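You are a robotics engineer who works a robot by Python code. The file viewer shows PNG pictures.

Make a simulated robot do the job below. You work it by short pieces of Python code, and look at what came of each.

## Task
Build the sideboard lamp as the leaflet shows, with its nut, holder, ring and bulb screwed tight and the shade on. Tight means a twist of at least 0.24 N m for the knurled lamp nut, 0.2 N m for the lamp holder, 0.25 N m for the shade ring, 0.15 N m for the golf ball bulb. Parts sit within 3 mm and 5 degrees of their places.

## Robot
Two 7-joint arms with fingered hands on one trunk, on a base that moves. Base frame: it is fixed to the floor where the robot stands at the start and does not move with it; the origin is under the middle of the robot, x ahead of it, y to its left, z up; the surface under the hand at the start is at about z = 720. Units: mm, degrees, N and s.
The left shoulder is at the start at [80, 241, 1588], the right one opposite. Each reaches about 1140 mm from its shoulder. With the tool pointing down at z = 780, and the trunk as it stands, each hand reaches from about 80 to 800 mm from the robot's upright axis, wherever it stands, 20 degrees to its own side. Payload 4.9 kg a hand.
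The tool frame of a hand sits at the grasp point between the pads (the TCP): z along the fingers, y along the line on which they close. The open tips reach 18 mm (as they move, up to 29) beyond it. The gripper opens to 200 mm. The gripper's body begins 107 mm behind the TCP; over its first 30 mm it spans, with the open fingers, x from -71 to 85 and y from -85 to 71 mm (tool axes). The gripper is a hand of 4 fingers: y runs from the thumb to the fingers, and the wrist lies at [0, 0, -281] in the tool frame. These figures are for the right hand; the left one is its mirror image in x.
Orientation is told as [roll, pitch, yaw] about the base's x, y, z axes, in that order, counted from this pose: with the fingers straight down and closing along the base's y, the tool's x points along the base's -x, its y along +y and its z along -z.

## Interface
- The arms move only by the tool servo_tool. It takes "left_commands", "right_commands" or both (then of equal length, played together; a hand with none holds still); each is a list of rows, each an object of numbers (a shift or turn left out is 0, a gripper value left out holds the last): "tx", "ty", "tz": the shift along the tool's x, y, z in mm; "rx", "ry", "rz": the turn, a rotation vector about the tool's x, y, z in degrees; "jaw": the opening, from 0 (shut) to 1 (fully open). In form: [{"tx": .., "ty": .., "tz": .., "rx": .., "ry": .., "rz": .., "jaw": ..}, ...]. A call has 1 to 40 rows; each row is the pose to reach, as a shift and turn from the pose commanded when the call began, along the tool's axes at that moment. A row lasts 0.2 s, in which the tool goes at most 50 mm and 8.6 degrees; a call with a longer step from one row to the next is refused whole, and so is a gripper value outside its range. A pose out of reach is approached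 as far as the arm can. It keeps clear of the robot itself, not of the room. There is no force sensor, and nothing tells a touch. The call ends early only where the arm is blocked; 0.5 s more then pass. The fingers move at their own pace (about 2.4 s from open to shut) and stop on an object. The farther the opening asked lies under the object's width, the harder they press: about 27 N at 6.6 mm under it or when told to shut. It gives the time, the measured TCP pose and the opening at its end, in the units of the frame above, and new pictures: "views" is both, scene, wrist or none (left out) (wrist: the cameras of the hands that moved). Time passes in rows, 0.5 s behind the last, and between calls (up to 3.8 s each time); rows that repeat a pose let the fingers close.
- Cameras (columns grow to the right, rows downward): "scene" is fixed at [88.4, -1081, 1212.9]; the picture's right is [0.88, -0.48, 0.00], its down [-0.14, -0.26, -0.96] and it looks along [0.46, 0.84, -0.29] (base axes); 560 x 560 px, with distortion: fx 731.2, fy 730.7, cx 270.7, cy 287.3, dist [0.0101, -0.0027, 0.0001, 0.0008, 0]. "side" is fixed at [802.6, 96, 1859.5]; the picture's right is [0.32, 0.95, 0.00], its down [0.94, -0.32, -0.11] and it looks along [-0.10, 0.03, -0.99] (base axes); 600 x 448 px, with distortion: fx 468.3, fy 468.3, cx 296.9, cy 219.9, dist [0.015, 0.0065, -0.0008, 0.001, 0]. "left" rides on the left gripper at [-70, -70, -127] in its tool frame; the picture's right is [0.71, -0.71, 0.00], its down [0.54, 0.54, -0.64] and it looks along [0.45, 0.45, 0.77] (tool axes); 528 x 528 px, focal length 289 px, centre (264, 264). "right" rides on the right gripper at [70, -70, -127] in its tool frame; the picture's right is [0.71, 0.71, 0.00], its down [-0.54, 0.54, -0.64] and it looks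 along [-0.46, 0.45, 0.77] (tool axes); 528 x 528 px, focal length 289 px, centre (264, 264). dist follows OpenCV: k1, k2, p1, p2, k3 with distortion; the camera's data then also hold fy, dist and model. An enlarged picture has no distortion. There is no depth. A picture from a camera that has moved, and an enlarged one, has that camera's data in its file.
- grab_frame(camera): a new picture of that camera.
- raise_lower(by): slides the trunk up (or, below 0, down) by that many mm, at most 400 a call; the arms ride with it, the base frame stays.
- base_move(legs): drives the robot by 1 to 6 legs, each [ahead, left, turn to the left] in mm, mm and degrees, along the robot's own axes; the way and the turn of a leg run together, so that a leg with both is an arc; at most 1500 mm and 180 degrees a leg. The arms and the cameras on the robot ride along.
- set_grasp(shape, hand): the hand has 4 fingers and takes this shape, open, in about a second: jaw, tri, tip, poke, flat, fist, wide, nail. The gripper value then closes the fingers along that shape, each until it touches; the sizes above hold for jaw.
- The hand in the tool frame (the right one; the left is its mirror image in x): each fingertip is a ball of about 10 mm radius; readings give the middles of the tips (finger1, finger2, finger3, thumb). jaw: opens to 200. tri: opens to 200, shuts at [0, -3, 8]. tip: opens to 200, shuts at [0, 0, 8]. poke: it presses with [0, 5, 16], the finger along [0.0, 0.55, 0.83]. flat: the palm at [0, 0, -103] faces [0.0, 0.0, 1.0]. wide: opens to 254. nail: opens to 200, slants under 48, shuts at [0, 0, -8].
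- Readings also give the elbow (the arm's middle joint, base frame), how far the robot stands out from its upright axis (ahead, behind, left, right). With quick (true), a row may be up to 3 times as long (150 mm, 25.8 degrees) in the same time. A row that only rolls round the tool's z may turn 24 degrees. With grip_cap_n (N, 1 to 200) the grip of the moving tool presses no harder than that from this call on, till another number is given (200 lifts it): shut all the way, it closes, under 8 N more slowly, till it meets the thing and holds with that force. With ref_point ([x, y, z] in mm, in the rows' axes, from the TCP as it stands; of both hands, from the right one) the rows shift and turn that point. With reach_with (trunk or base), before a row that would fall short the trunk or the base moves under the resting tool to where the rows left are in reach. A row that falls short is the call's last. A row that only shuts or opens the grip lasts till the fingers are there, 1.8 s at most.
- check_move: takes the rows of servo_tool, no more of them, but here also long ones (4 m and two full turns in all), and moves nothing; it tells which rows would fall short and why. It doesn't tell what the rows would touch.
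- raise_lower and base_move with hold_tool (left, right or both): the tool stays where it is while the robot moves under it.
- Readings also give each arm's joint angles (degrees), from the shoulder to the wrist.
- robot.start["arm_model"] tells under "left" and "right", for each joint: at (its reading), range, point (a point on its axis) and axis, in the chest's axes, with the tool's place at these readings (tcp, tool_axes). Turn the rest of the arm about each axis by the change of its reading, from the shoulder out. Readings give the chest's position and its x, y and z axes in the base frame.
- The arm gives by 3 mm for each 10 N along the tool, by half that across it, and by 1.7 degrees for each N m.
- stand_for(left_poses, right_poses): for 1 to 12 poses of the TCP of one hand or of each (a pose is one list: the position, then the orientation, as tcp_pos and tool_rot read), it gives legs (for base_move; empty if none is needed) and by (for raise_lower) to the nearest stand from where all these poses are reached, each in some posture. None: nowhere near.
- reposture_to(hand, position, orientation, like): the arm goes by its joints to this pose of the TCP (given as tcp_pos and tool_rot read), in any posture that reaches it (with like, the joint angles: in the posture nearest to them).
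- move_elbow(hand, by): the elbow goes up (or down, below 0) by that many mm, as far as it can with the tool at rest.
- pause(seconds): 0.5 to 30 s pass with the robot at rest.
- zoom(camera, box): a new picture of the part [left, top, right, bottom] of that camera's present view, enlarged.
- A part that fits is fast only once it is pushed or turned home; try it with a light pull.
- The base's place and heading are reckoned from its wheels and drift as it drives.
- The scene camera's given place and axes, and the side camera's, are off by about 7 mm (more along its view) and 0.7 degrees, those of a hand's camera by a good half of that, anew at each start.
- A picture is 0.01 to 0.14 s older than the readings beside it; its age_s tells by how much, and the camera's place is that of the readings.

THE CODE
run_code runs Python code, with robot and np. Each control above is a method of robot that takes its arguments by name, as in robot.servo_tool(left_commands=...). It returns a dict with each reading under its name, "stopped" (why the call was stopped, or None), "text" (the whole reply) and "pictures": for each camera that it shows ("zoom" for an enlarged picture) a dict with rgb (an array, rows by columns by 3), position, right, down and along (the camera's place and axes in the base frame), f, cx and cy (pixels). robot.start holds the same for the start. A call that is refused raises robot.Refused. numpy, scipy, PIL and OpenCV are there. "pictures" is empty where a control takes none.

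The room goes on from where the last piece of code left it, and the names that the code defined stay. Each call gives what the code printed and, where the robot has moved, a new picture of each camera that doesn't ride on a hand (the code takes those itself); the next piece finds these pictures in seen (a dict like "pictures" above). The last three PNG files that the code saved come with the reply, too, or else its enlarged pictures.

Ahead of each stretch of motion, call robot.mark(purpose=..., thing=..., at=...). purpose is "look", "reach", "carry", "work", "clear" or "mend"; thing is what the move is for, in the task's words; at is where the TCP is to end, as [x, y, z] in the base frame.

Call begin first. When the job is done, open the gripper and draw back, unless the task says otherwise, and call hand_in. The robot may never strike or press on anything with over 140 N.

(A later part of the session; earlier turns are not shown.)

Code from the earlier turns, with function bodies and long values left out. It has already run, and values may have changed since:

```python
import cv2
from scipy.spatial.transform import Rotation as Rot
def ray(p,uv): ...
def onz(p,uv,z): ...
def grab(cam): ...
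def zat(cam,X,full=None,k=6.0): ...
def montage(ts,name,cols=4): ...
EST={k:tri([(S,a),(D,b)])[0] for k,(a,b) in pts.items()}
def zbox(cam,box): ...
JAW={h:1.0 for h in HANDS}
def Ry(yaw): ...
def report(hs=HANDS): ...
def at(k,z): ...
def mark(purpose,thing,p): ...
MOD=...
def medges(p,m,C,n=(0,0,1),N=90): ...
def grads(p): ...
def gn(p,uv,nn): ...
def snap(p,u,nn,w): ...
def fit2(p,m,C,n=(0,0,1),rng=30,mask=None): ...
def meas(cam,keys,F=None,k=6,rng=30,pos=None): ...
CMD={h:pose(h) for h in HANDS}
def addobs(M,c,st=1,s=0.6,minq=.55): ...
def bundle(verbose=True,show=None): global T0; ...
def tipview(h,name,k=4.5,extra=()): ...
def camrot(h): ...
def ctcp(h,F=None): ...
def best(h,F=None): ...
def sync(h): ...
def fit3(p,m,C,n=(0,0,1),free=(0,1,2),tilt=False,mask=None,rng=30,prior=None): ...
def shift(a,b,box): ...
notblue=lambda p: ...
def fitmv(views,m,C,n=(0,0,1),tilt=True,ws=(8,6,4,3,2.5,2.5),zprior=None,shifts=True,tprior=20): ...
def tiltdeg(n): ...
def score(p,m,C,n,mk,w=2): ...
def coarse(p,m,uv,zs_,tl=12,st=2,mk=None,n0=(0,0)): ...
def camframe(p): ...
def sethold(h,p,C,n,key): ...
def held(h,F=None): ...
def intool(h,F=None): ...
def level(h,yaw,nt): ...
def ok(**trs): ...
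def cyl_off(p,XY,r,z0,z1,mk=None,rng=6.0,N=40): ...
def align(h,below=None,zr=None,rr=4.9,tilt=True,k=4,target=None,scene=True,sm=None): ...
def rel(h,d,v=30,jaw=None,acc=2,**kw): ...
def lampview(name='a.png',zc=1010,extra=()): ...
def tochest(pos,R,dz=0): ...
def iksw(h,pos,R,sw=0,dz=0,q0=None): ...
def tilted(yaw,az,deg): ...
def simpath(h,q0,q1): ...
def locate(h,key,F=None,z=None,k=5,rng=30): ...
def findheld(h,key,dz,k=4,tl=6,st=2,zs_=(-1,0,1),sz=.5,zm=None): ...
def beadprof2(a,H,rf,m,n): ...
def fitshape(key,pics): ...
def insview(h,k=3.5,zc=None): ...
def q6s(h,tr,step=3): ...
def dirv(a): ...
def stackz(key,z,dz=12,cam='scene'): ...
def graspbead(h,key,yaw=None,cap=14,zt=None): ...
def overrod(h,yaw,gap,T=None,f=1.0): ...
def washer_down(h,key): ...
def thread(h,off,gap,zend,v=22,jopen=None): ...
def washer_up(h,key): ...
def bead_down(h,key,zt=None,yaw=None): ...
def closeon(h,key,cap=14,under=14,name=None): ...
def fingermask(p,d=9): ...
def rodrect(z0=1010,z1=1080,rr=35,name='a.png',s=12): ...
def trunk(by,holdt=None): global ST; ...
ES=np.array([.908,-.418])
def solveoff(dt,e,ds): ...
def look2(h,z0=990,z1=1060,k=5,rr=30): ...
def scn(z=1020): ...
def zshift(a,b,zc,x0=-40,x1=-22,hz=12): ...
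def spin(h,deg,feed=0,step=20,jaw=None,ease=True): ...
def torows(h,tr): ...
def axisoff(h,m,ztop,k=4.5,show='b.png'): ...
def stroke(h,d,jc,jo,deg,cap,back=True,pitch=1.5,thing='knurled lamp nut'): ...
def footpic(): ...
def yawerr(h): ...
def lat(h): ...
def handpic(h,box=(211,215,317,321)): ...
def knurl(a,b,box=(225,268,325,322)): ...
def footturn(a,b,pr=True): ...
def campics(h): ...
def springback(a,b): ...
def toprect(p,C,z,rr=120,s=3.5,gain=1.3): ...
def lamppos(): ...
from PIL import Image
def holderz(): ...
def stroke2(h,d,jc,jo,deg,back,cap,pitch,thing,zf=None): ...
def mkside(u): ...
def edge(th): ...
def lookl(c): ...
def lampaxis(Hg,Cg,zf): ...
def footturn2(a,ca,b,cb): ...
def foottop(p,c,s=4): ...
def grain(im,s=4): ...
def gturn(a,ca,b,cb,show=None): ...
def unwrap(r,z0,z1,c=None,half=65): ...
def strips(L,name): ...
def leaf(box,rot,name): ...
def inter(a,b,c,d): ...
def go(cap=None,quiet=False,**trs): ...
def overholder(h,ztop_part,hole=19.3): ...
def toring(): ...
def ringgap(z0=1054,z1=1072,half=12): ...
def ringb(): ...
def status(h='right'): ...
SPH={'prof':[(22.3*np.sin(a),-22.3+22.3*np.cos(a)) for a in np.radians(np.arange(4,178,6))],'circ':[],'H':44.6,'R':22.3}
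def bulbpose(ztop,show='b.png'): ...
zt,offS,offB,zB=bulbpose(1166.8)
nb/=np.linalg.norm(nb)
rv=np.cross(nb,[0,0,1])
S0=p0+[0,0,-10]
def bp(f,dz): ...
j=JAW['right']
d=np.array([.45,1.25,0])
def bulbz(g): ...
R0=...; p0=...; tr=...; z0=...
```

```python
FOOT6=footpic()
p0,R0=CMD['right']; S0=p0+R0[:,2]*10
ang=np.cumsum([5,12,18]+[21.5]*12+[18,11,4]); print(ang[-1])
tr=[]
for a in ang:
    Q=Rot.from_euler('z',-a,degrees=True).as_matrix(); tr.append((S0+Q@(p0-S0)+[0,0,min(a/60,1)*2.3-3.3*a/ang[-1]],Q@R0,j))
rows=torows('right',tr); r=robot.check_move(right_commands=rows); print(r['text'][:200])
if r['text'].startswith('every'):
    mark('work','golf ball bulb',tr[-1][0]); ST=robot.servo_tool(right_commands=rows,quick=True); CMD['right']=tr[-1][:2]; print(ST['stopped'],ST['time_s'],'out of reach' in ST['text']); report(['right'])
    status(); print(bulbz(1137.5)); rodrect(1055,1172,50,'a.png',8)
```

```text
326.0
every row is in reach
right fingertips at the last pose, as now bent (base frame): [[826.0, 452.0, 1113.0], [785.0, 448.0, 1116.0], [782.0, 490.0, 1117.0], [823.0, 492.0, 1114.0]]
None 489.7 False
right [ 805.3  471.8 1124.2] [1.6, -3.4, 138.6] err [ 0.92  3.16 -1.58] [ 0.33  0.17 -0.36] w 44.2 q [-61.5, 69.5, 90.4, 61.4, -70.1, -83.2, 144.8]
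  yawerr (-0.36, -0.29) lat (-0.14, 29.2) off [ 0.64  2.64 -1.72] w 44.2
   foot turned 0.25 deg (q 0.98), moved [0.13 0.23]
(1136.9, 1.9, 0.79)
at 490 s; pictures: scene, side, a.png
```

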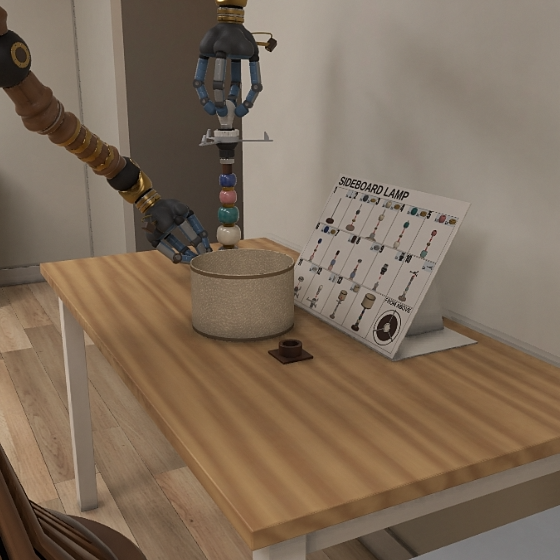

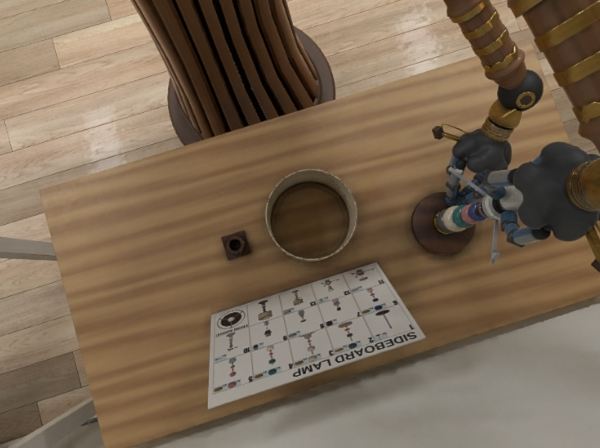

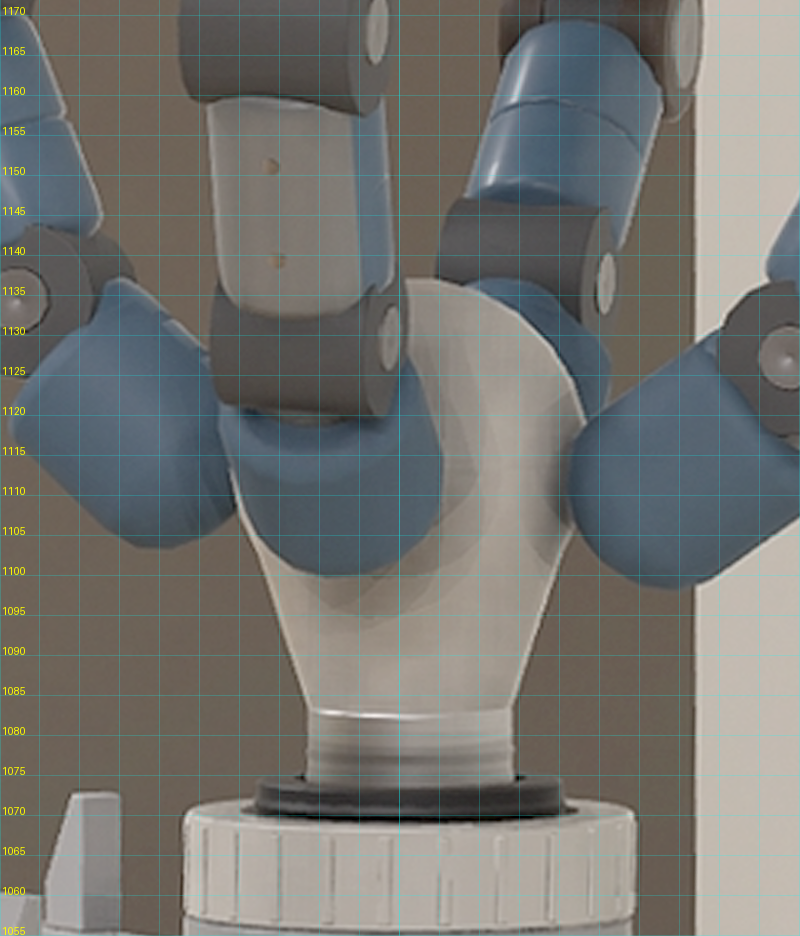

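```python
p0,R0=CMD['right']; S0=p0+R0[:,2]*10; Rl=Ry(139); pl=S0-Rl[:,2]*10+[-.6,0,1.8]
mark('work','golf ball bulb',pl); go(quiet=True,right=[(p0+[0,0,1],R0,.29),(pl,Rl,.29)]); go(right=spin('right',-326,0,step=23.5))
print('free yawerr',yawerr('right'),best('right')[0]); zt,offS2,offB2,zB=bulbpose(1137)
F=grab('right'); pc,Rc=ctcp('right',F); dz=pc[2]-best('right',F)[0][2]; B=zat('right',at('rod',1115),F,3.5); uv,u,q,_=fit2(B,SPH,np.r_[EST['rod'][:2],zt+dz],rng=30,mask=lambda u:fingermask(B)(u)&(u[:,1]>np.percentile(u[:,1],30))); off=(onz(B,uv,zt+dz)-pc)[:2]; print('bulb - hand',off,q)
rodrect(1055,1172,50,'a.png',8)
```

```text
t 494.2 rows 15 chest [164.9, 143.8, 1647.6]
right [ 803.   469.2 1123.1] [0.3, 0.2, 105.0] err [-0.18  0.43 -4.5 ] [-0.27  0.24 -0.  ] w 57.3 q [-42.4, 42.2, 20.0, 64.5, -13.9, -104.6, -155.6]
free yawerr (-0.0, -0.17) [ 802.78  469.84 1122.95]
top z 1137.3 sphere off [-0.13 -0.6 ] (hand cam alone [-0.39 -0.46] ) base off [0.22 0.47] ( [-40.28  22.93] ) at z 1079.1 lamp ES 0.95 1.0 0.98 0 0.86
bulb - hand [0.51 2.71] 0.9827586206896551
at 494 s; pictures: scene, side, b.png, a.png
```

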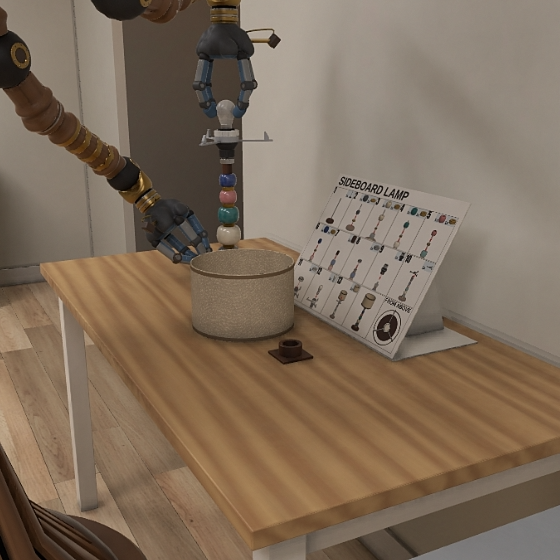

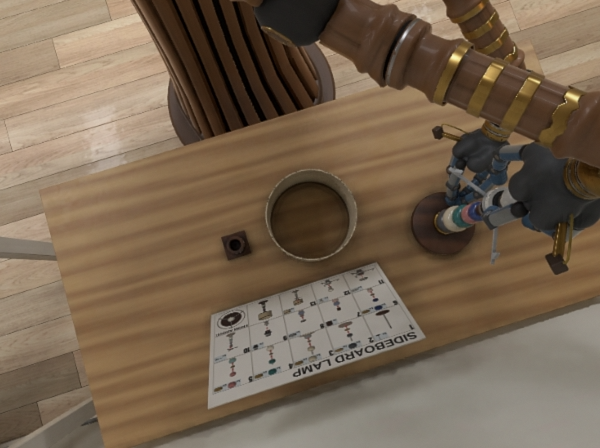

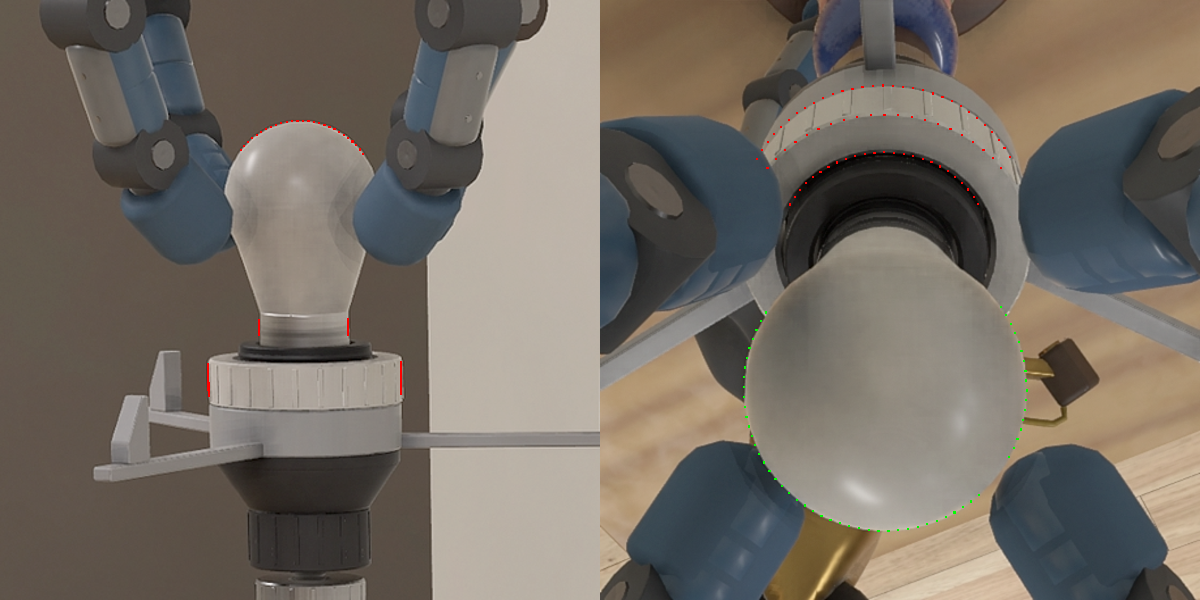

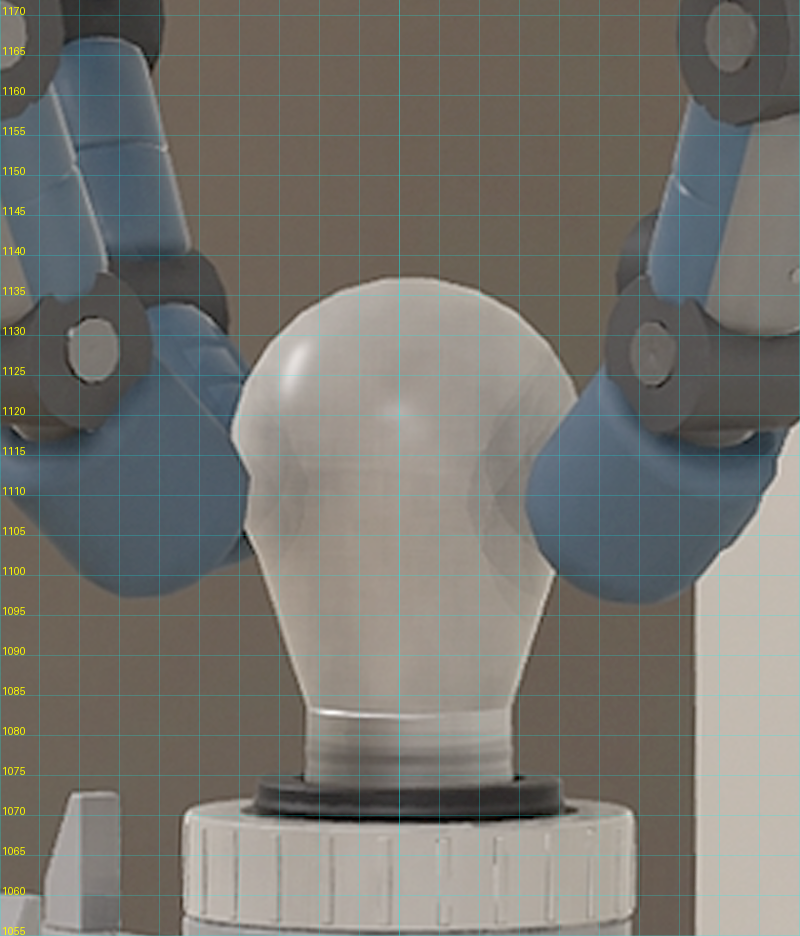

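```python
EST['rod'][:2]=[803,470.9]
r=stroke2('right',(.2,1.7,3),.17,.29,326,0,9,3.6,'golf ball bulb',lambda:bulbz(1134)); status()
rodrect(1055,1172,50,'a.png',8)
```

```text
t 499.2 rows 15 chest [164.2, 145.0, 1647.2]
right [ 803.9  472.2 1123.5] [0.1, -0.1, 138.7] err [ 0.52  1.73 -3.84] [-0.01  0.14 -0.3 ] w 40.0 q [-64.2, 67.0, 86.9, 64.3, -67.7, -82.7, 145.9]
  yawerr (-0.3, -0.31) lat (0.06, 28.8) off [ 0.51  1.83 -3.94] z (1134.07, 0.36, 0.88)
  yawerr (-0.3, -0.31) lat (0.06, 28.8) off [ 0.51  1.83 -3.94] w 40.0
   foot turned 0.25 deg (q 0.98), moved [0.65 0.31]
at 499 s; pictures: scene, side, a.png
```

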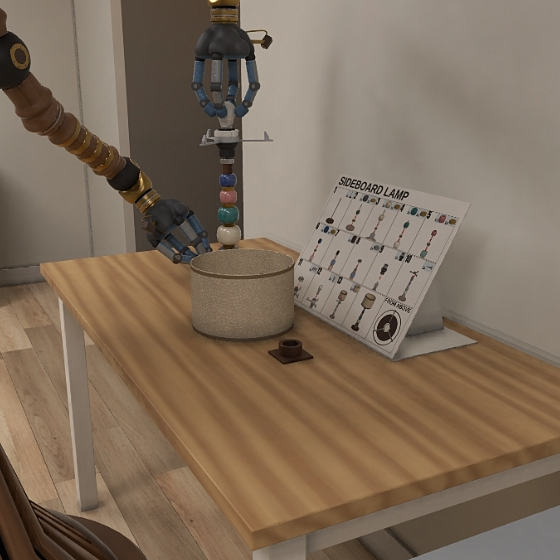

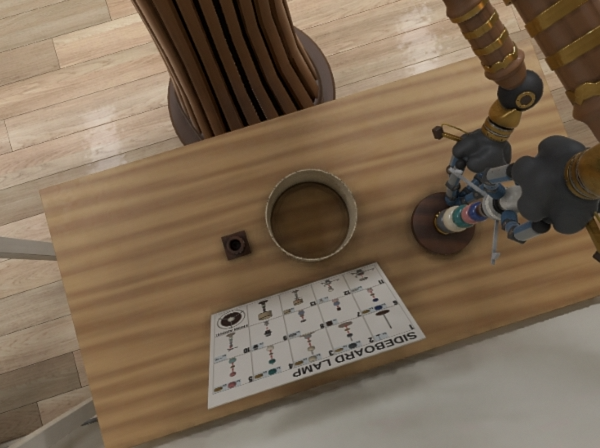

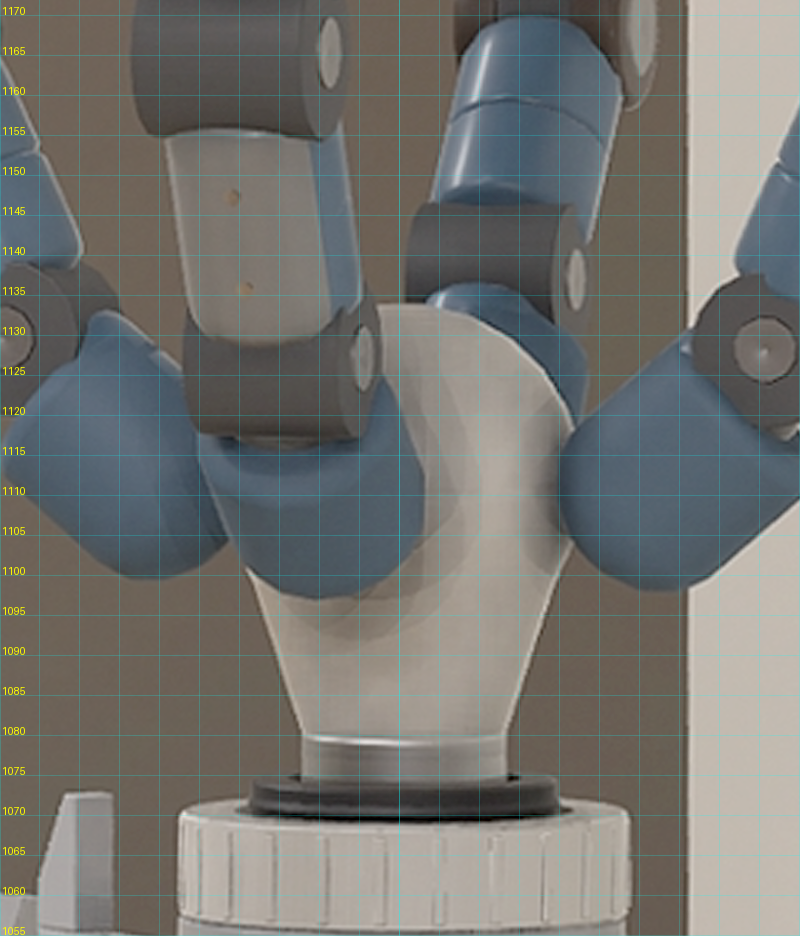

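```python
p0,R0=CMD['right']; mark('work','golf ball bulb',p0)
go(quiet=True,right=[(p0,R0,.29)]); go(right=spin('right',-326,0,step=23.5)); print('free',yawerr('right'),best('right')[0],bulbz(1134))
p0,R0=CMD['right']; go(cap=9,quiet=True,right=[(p0,R0,.17)]*2); tot=652
for dg in (90,90,85,61):
    go(quiet=True,right=spin('right',dg,dg/100,step=23,ease=False)); tot+=dg; print(tot,ST['right_tool_rot'][2],bulbz(1140.5-tot/100)); ft=status()
    if np.mean(yawerr('right'))>.05 or abs(ft)>1.5 or lat('right')[0]<-1.8: break
rodrect(1055,1172,50,'a.png',8)
```

```text
t 504.0 rows 15 chest [164.7, 143.2, 1646.3]
right [ 804.3  471.9 1123.6] [0.3, 0.2, 105.0] err [ 0.92  1.43 -3.74] [-0.27  0.24 -0.  ] w 59.8 q [-42.9, 42.8, 21.1, 63.9, -14.7, -104.4, -156.1]
free (-0.0, -0.08) [ 804.34  472.16 1123.63] (1134.01, 0.49, 1.0)
742 14.6 (1133.19, 0.46, 1.0)
  yawerr (-0.4, -0.36) lat (-0.92, 29.7) off [ 0.26  1.25 -3.98] w 44.6
   foot turned 0.25 deg (q 0.98), moved [0.65 0.35]
832 -75.4 (1132.31, 0.39, 1.0)
  yawerr (-0.4, -0.4) lat (0.86, 28.0) off [ 0.89  2.04 -4.05] w 44.6
   foot turned 0.25 deg (q 0.98), moved [0.78 0.37]
917 -160.8 (1131.48, 0.49, 1.0)
  yawerr (-0.8, -0.73) lat (0.76, 28.5) off [ 1.26  1.87 -3.8 ] w 43.4
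   foot turned 0.25 deg (q 0.98), moved [0.77 0.43]
978 138.4 (1131.05, 0.04, 0.86)
  yawerr (-0.6, -0.4) lat (0.61, 28.5) off [ 1.3   1.42 -3.65] w 43.5
   foot turned 0.25 deg (q 0.98), moved [0.88 0.42]
at 510 s; pictures: scene, side, a.png
```

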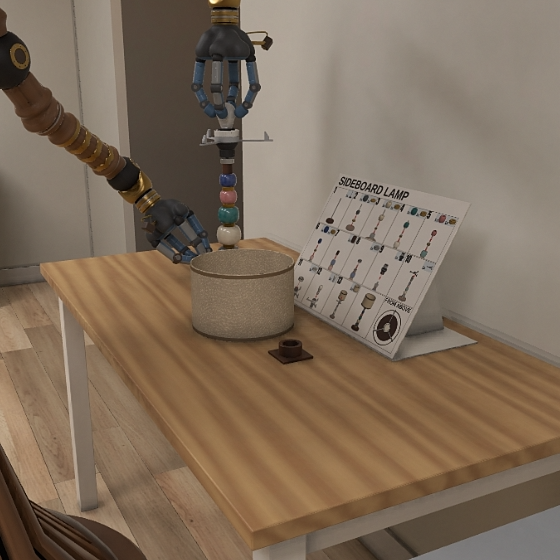

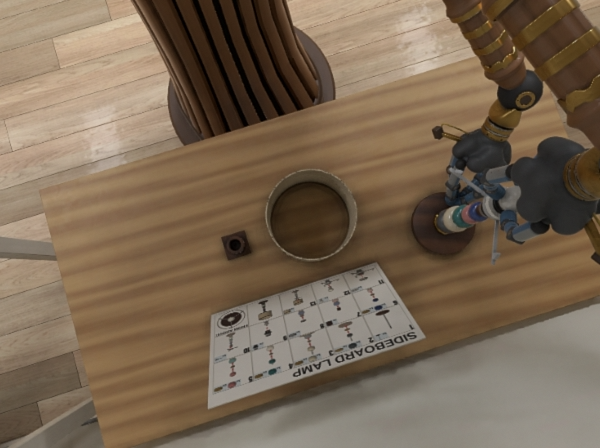

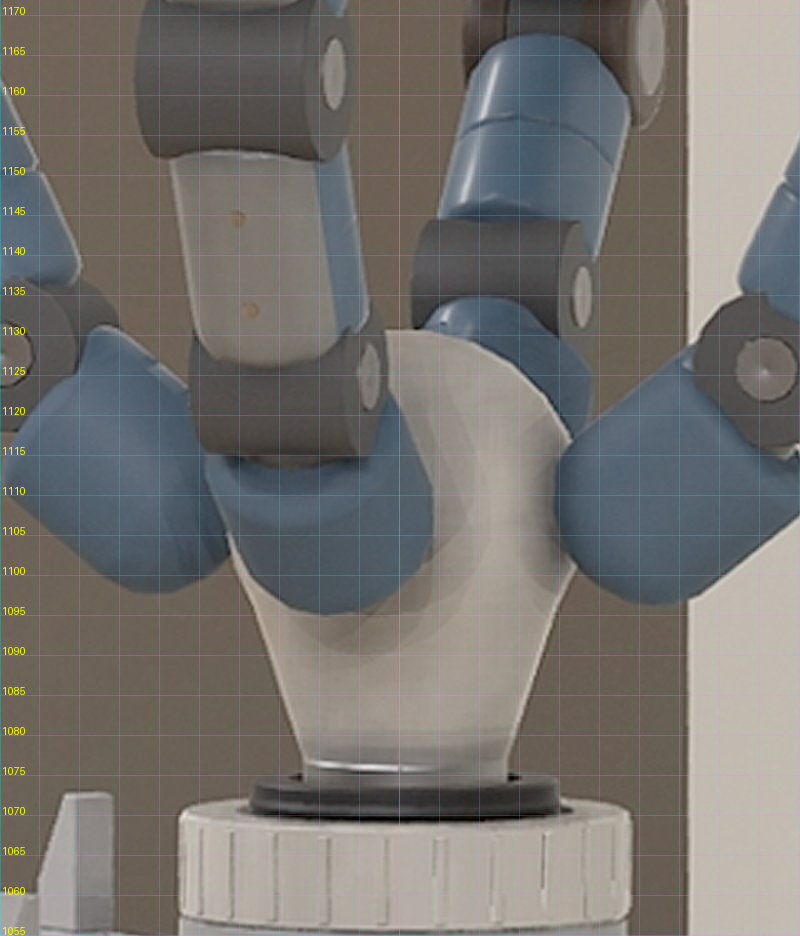

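```python
p0,R0=CMD['right']; mark('work','golf ball bulb',p0)
go(quiet=True,right=[(p0,R0,.29)]); go(right=spin('right',-241,0,step=23.5)); print('free',yawerr('right'),best('right')[0],bulbz(1131))
p0,R0=CMD['right']; go(cap=9,quiet=True,right=[(p0,R0,.17)]*2); tot=978; GS=[]
def fshift(a,b):
    """sideways shift of the two near fingertips in the hand picture, px of a 4x zoom"""
    A=cv2.cvtColor(a['rgb'],cv2.COLOR_RGB2HSV); out=[]
    ma=~fingermask_img(a); mb=~fingermask_img(b); return out
def tipedges():
    B=zbox('right',(198,170,330,302)); g=cv2.GaussianBlur(B['rgb'].astype(np.float32),(0,0),1.5); m=(g[...,2]-g[...,0])>8
    rows=slice(150,300); L=m[rows,:264].sum(1).mean(); Rr=m[rows,264:].sum(1).mean(); GS.append(B); return round(float(L-Rr)/2,1)
print('tips',tipedges())
for dg in (90,20,15,15,15,15,15):
    go(quiet=True,right=spin('right',dg,dg/100 if tot<1080 else 0,step=23 if dg>30 else 10,ease=dg>30)); tot+=dg; print(tot,ST['right_tool_rot'][2],bulbz(1130),'tips',tipedges()); ft=status()
    if np.mean(yawerr('right'))>.1 or abs(ft)>1.5 or lat('right')[0]<-2.6: break
rodrect(1055,1172,50,'a.png',8); montage([Image.fromarray(g['rgb']) for g in (GS[0],GS[1],GS[-1])],'b.png',3)
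```

```text
t 514.1 rows 12 chest [164.5, 145.2, 1648.1]
right [ 803.6  472.1 1118.6] [0.0, -0.1, 20.2] err [ 0.22  1.63 -5.48] [ 0.03 -0.09  0.2 ] w 58.3 q [-51.1, 45.4, 37.9, 64.1, -26.5, -101.2, -78.0]
free (0.2, 0.15) [ 803.7   472.32 1119.44] (1130.86, 0.56, 1.0)
tips -6.9
1068 -70.3 (1130.01, 0.32, 1.0) tips -9.6
  yawerr (-0.3, -0.4) lat (-1.24, 29.9) off [ 0.82  1.61 -4.44] w 43.3
   foot turned 0.50 deg (q 0.98), moved [0.73 0.45]
1088 -90.0 (1129.93, 0.89, 0.84) tips -15.4
  yawerr (-0.0, 0.06) lat (-1.96, 29.0) off [ 0.97  2.48 -3.47] w 43.1
   foot turned 0.25 deg (q 0.98), moved [0.76 0.42]
1103 -105.0 (1129.49, -0.21, 0.62) tips -19.7
  yawerr (-0.0, 0.04) lat (-0.63, 28.5) off [ 1.46  2.03 -3.45] w 42.9
   foot turned 0.25 deg (q 0.98), moved [0.8  0.37]
1118 -119.7 (1128.8, 1.68, 0.61) tips -15.4
  yawerr (0.3, 0.29) lat (-0.51, 28.5) off [ 0.99  0.95 -1.91] w 43.1
   foot turned 0.25 deg (q 0.98), moved [0.77 0.38]
at 519 s; pictures: scene, side, a.png, b.png
```

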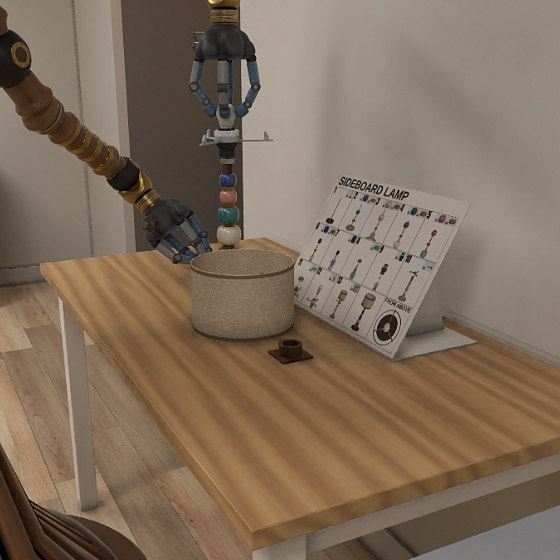

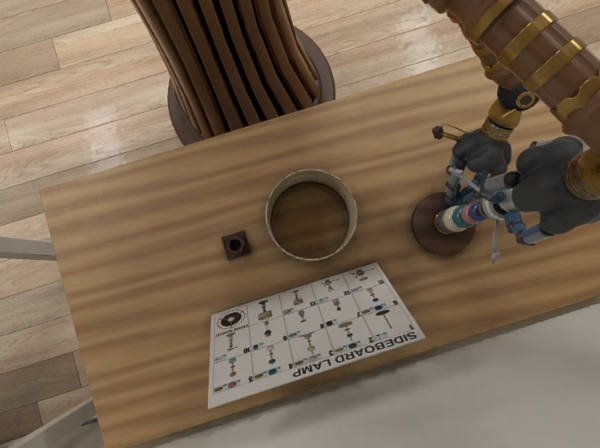

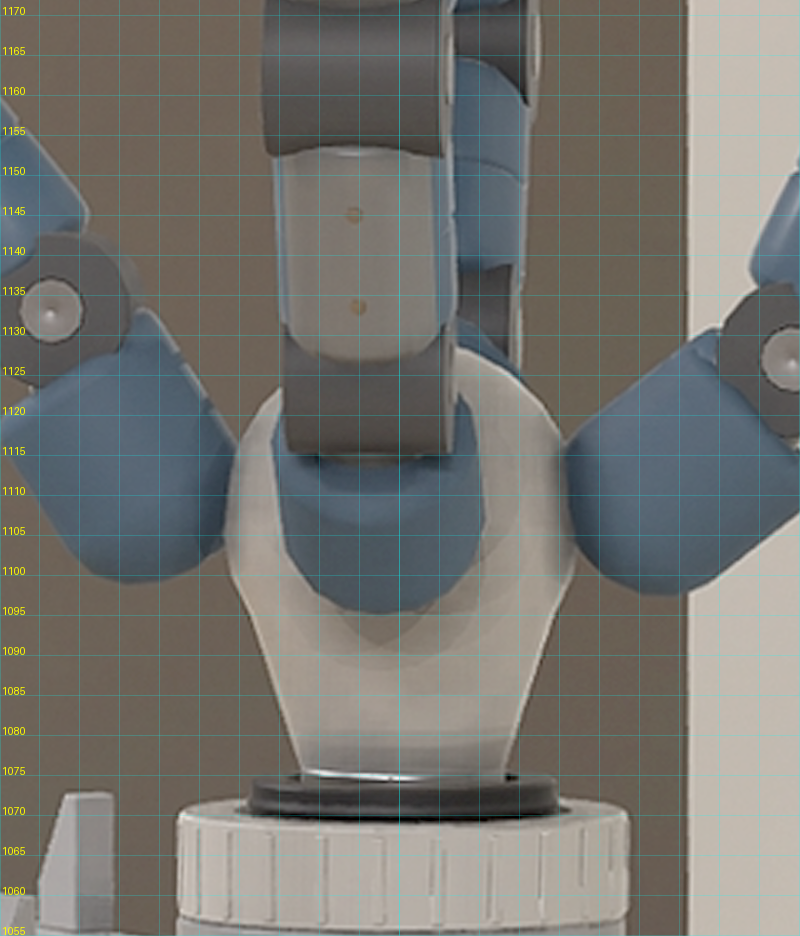

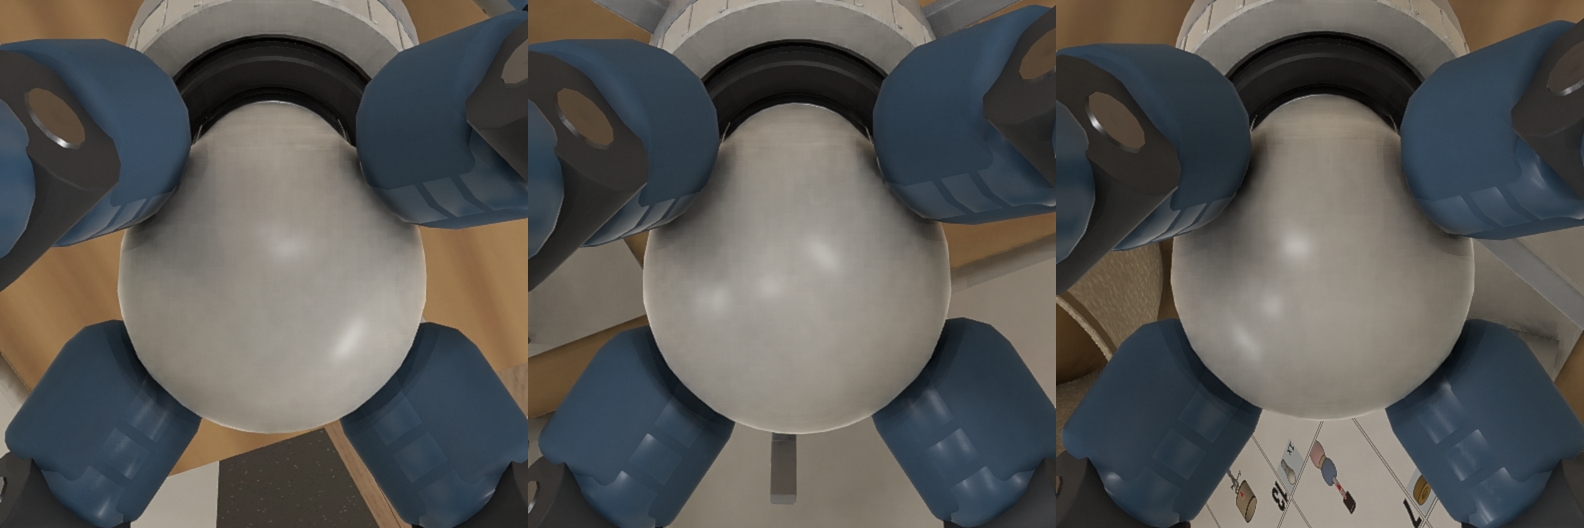

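```python
p0,R0=CMD['right']; mark('work','golf ball bulb',p0); G0=grab('right')
go(cap=14,quiet=True,right=[(p0,R0,.15)]); status()
go(cap=14,right=spin('right',10,0,step=5,ease=False)); status(); print(tipedges()); G1=grab('right')
rodrect(1055,1172,50,'a.png',8); print(ST['right_fingertips'])
```

```text
yawerr (0.3, 0.32) lat (0.1, 27.7) off [ 0.99  1.   -2.17] w 44.1
   foot turned 0.25 deg (q 0.98), moved [0.73 0.41]
t 520.3 rows 2 chest [164.5, 144.2, 1648.3]
right [ 805.2  471.3 1121.3] [-0.1, -0.3, -129.9] err [ 1.82  0.83 -1.68] [-0.17  0.27  0.1 ] w 44.3 q [-60.7, 55.6, 65.7, 63.5, -48.8, -93.0, 61.3]
  yawerr (0.1, 0.18) lat (-1.64, 27.0) off [ 1.85  0.83 -1.  ] w 44.3
   foot turned 0.00 deg (q 0.98), moved [0.64 0.45]
-11.1
[[26.6, -2.3, 6.4], [-0.3, 26.3, 6.5], [-27.6, 1.1, 7.5], [0.0, -27.4, 6.4]]
at 520 s; pictures: scene, side, a.png
```

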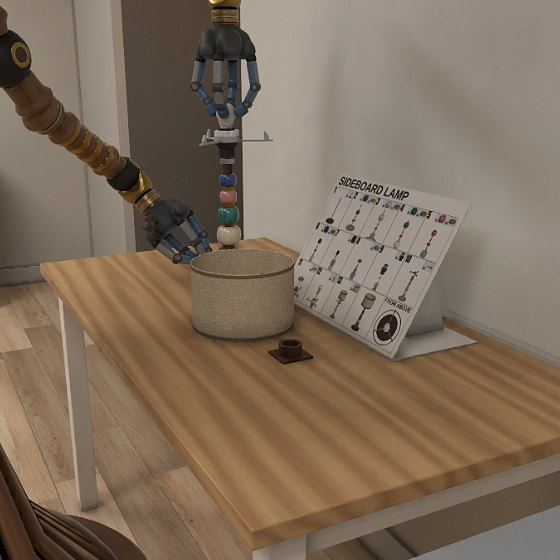

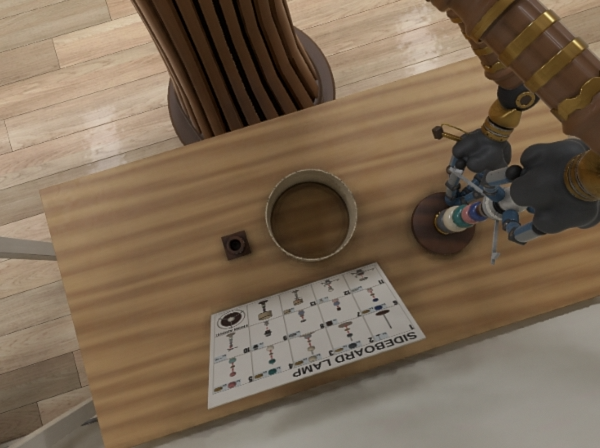

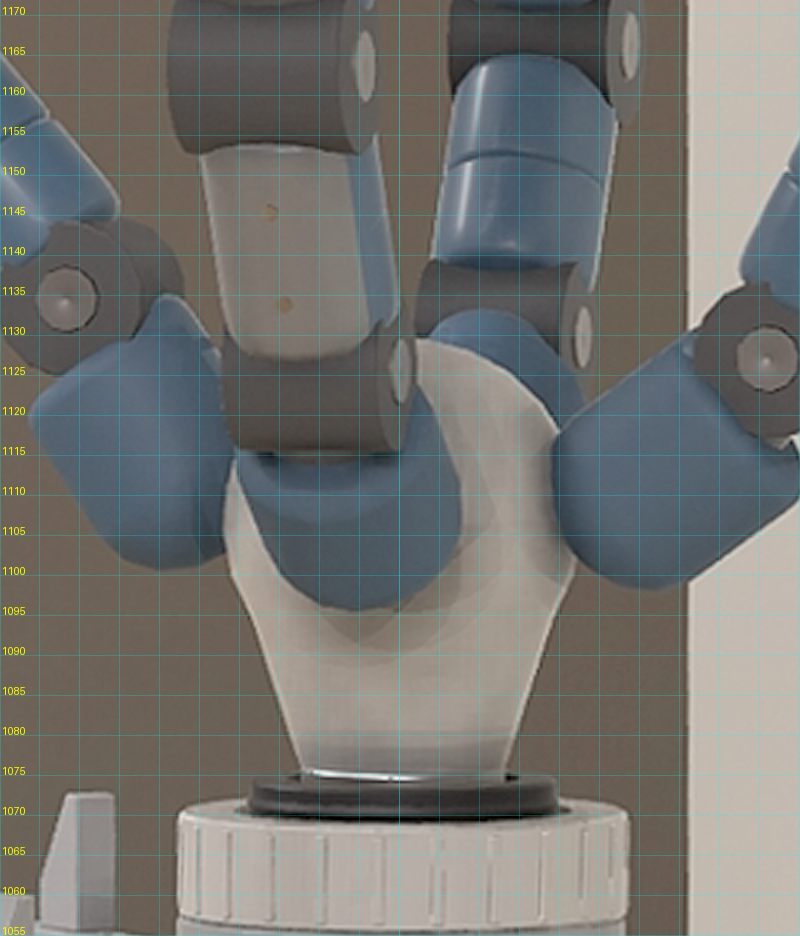

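```python
p0,R0=CMD['right']; G1=grab('right'); mark('work','golf ball bulb',p0-[0,0,3])
go(right=[(p0,R0,.27)]); G2=grab('right'); print(yawerr('right'),springback(G1,G2),best('right')[0],bulbz(1130))
F=G2; pc,Rc=ctcp('right',F); dz=pc[2]-best('right',F)[0][2]; B=zat('right',at('rod',1108),F,3.5); uv,u,q,_=fit2(B,SPH,np.r_[EST['rod'][:2],1129.8+dz],rng=30,mask=lambda u:fingermask(B)(u)&(u[:,1]>np.percentile(u[:,1],30))); off=(onz(B,uv,1129.8+dz)-pc)[:2]; print('bulb - hand',off,q)
rodrect(1055,1172,50,'a.png',8)
```

```text
t 521.8 rows 1 chest [164.7, 145.7, 1648.3]
right [ 804.8  472.3 1119.5] [-0.1, -0.2, -130.3] err [ 1.42  1.83 -3.48] [-0.09  0.21 -0.3 ] w 53.0 q [-60.8, 55.6, 65.8, 63.4, -48.8, -92.9, 61.8]
(-0.3, -0.32) (array([-0.31, -0.46,  1.88, -1.08]), 81, 0.2) [ 805.3   472.09 1119.57] (1129.89, -0.17, 0.75)
bulb - hand [-2.12 -1.64] 0.9444444444444444
at 522 s; pictures: scene, side, a.png
```

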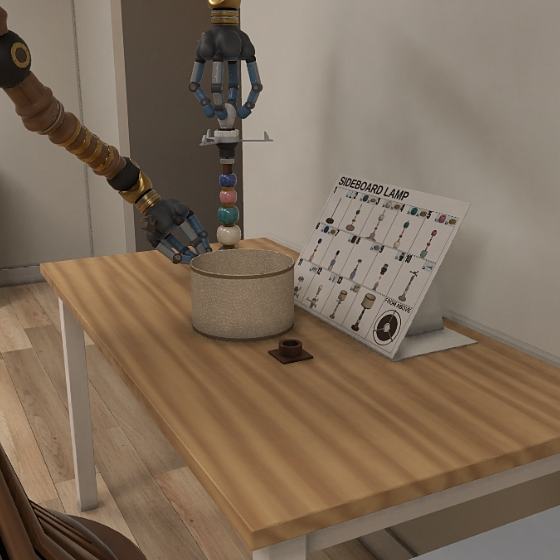

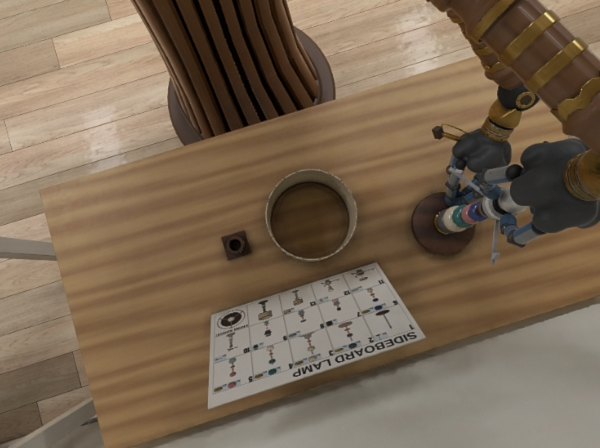

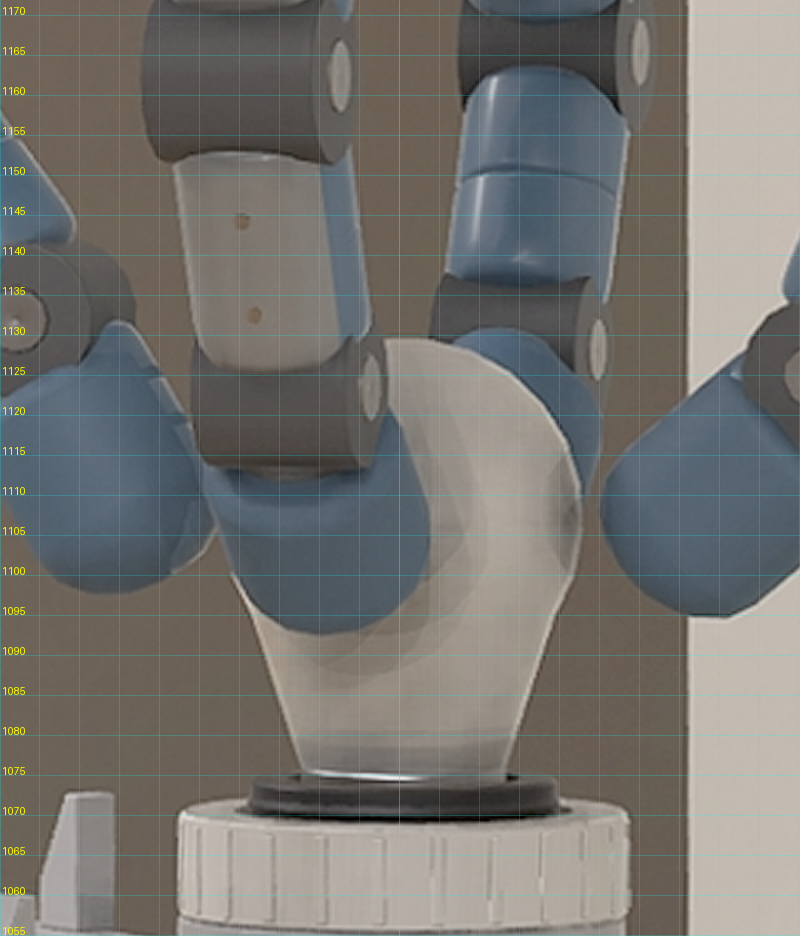

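```python
p0,R0=CMD['right']; p1=p0+[-1.6,-1.3,-3.3]; mark('work','golf ball bulb',p1)
go(cap=20,quiet=True,right=[(p1,R0,.27),(p1,R0,.15),(p1,R0,.15)]); status(); print(ST['right_fingertips'])
def capstrip(): return unwrap(13.2,1075.2,1078.5,half=70)
CS=[capstrip()]
for dg in (12,12):
    go(quiet=True,right=spin('right',dg,0,step=6,ease=False)); print(ST['right_tool_rot'][2]); ft=status(); CS.append(capstrip()); print(ST['right_fingertips'])
    if np.mean(yawerr('right'))>.4 or abs(ft)>1.5: break
rodrect(1055,1172,50,'a.png',8); strips(CS,'b.png')
```

```text
yawerr (-0.3, -0.33) lat (0.44, 28.3) off [ 0.64  1.67 -6.01] w 44.8
   foot turned 0.00 deg (q 0.98), moved [0.67 0.43]
[[29.6, 0.1, 6.7], [-0.7, 29.0, 6.5], [-26.8, 0.4, 5.8], [0.5, -27.6, 6.1]]
-141.4
  yawerr (0.6, 0.51) lat (-6.4, 28.4) off [ 0.16  1.37 -5.98] w 44.6
   foot turned 0.00 deg (q 0.98), moved [0.67 0.39]
[[29.6, -4.3, 6.8], [3.7, 28.8, 6.0], [-25.8, 4.1, 5.6], [-0.5, -28.6, 7.8]]
at 524 s; pictures: scene, side, a.png, b.png
```

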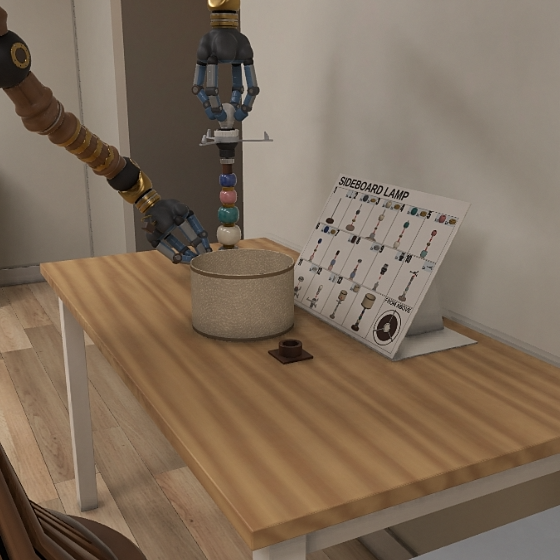

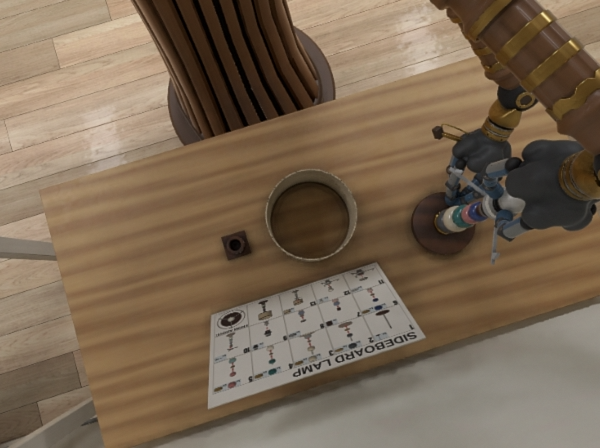

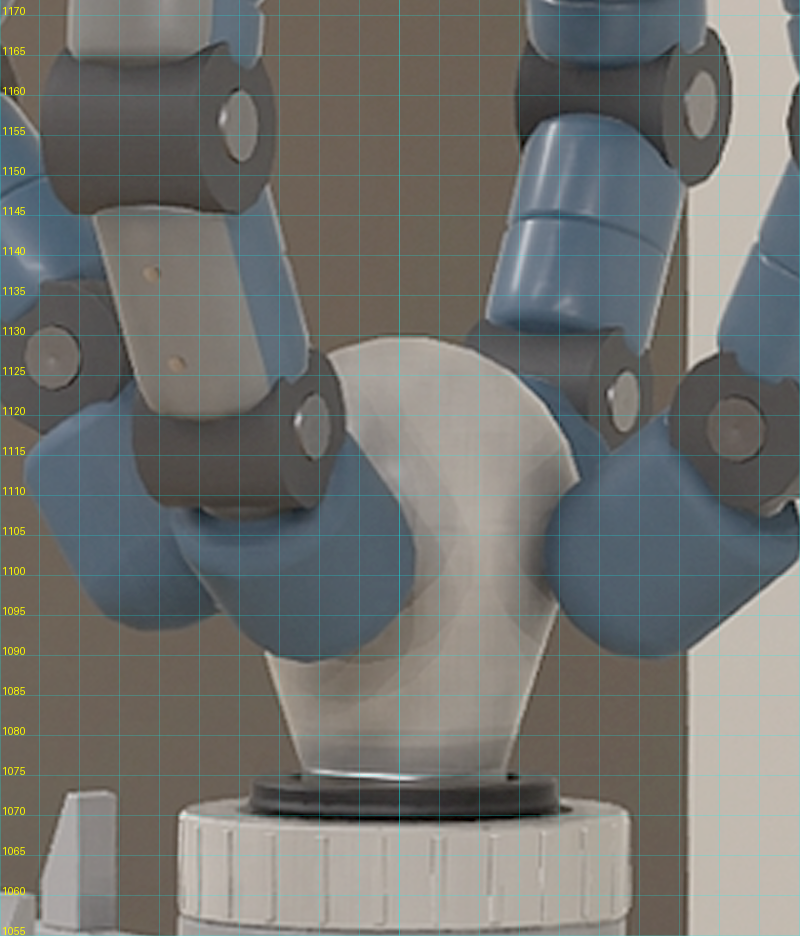

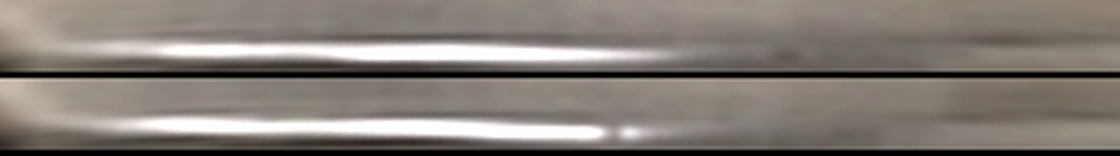

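```python
p0,R0=CMD['right']; G1=grab('right'); mark('clear','golf ball bulb',p0+[0,0,55])
go(right=[(p0,R0,.30)]); G2=grab('right'); print(yawerr('right'),springback(G1,G2),best('right')[0],bulbz(1130))
SH={'prof':[(101.5,0),(101.5,-129)],'circ':[(101.5,0),(98.5,0)],'H':129,'R':101.5}; MOD['shade']=SH
Fs=grab('scene'); Fd=grab('side'); s1=zat('scene',EST['shade']-[0,0,60],Fs,4); s2=zat('side',EST['shade']-[0,0,30],Fd,4)
C1,n1,sh,qs,ts=fitmv([(s1,None,False),(s2,None,False)],SH,EST['shade'],tilt=False,ws=(8,6,4,3)); print(C1,qs); montage([t.resize((700,700)) for t in ts],'a.png',2)
for dz in (0,100,170):
    print(dz,[ (z,iksw('right',np.r_[xy,z],Ry(-70),15,dz)[0][[0,3,5]],iksw('right',np.r_[xy,z],Ry(-70),15,dz)[1]) for xy,z in (((691,165),840),((729,269),1200),((758,349),1265),((803,471),1265),((803,471),1175))])
```

```text
t 525.3 rows 1 chest [164.4, 144.8, 1649.3]
right [ 802.4  471.  1116.8] [-0.3, -0.1, -142.2] err [ 0.62  1.83 -2.88] [ 0.18  0.26 -0.2 ] w 61.0 q [-61.5, 55.9, 67.5, 64.0, -49.5, -92.2, 72.9]
(-0.2, -0.24) (array([-0.59,  2.29,  2.23,  3.95]), 105, 0.24) [ 801.91  470.98 1116.46] (1129.88, 0.52, 1.0)
[691.59 166.33 846.08] [0.7, 0.96]
0 [(840, array([ 64.,  84., -84.]), 0.0), (1200, array([   5.,  108., -128.]), 0.0), (1265, array([  -9.,   97., -130.]), 0.0), (1265, array([ -21.,   71., -118.]), 0.0), (1175, array([ -21.,   67., -109.]), 0.0)]
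100 [(840, array([ 35.,  64., -69.]), 0.0), (1200, array([  11.,  102., -116.]), 0.0), (1265, array([  -6.,   93., -119.]), 0.0), (1265, array([ -21.,   66., -108.]), 0.0), (1175, array([-22.,  57., -97.]), 0.0)]
170 [(840, array([  5.,  42., -55.]), 0.0), (1200, array([  14.,   95., -107.]), 0.0), (1265, array([  -5.,   88., -111.]), 0.0), (1265, array([ -21.,   60., -100.]), 0.0), (1175, array([-23.,  46., -88.]), 0.0)]
at 525 s; pictures: scene, side, a.png
```

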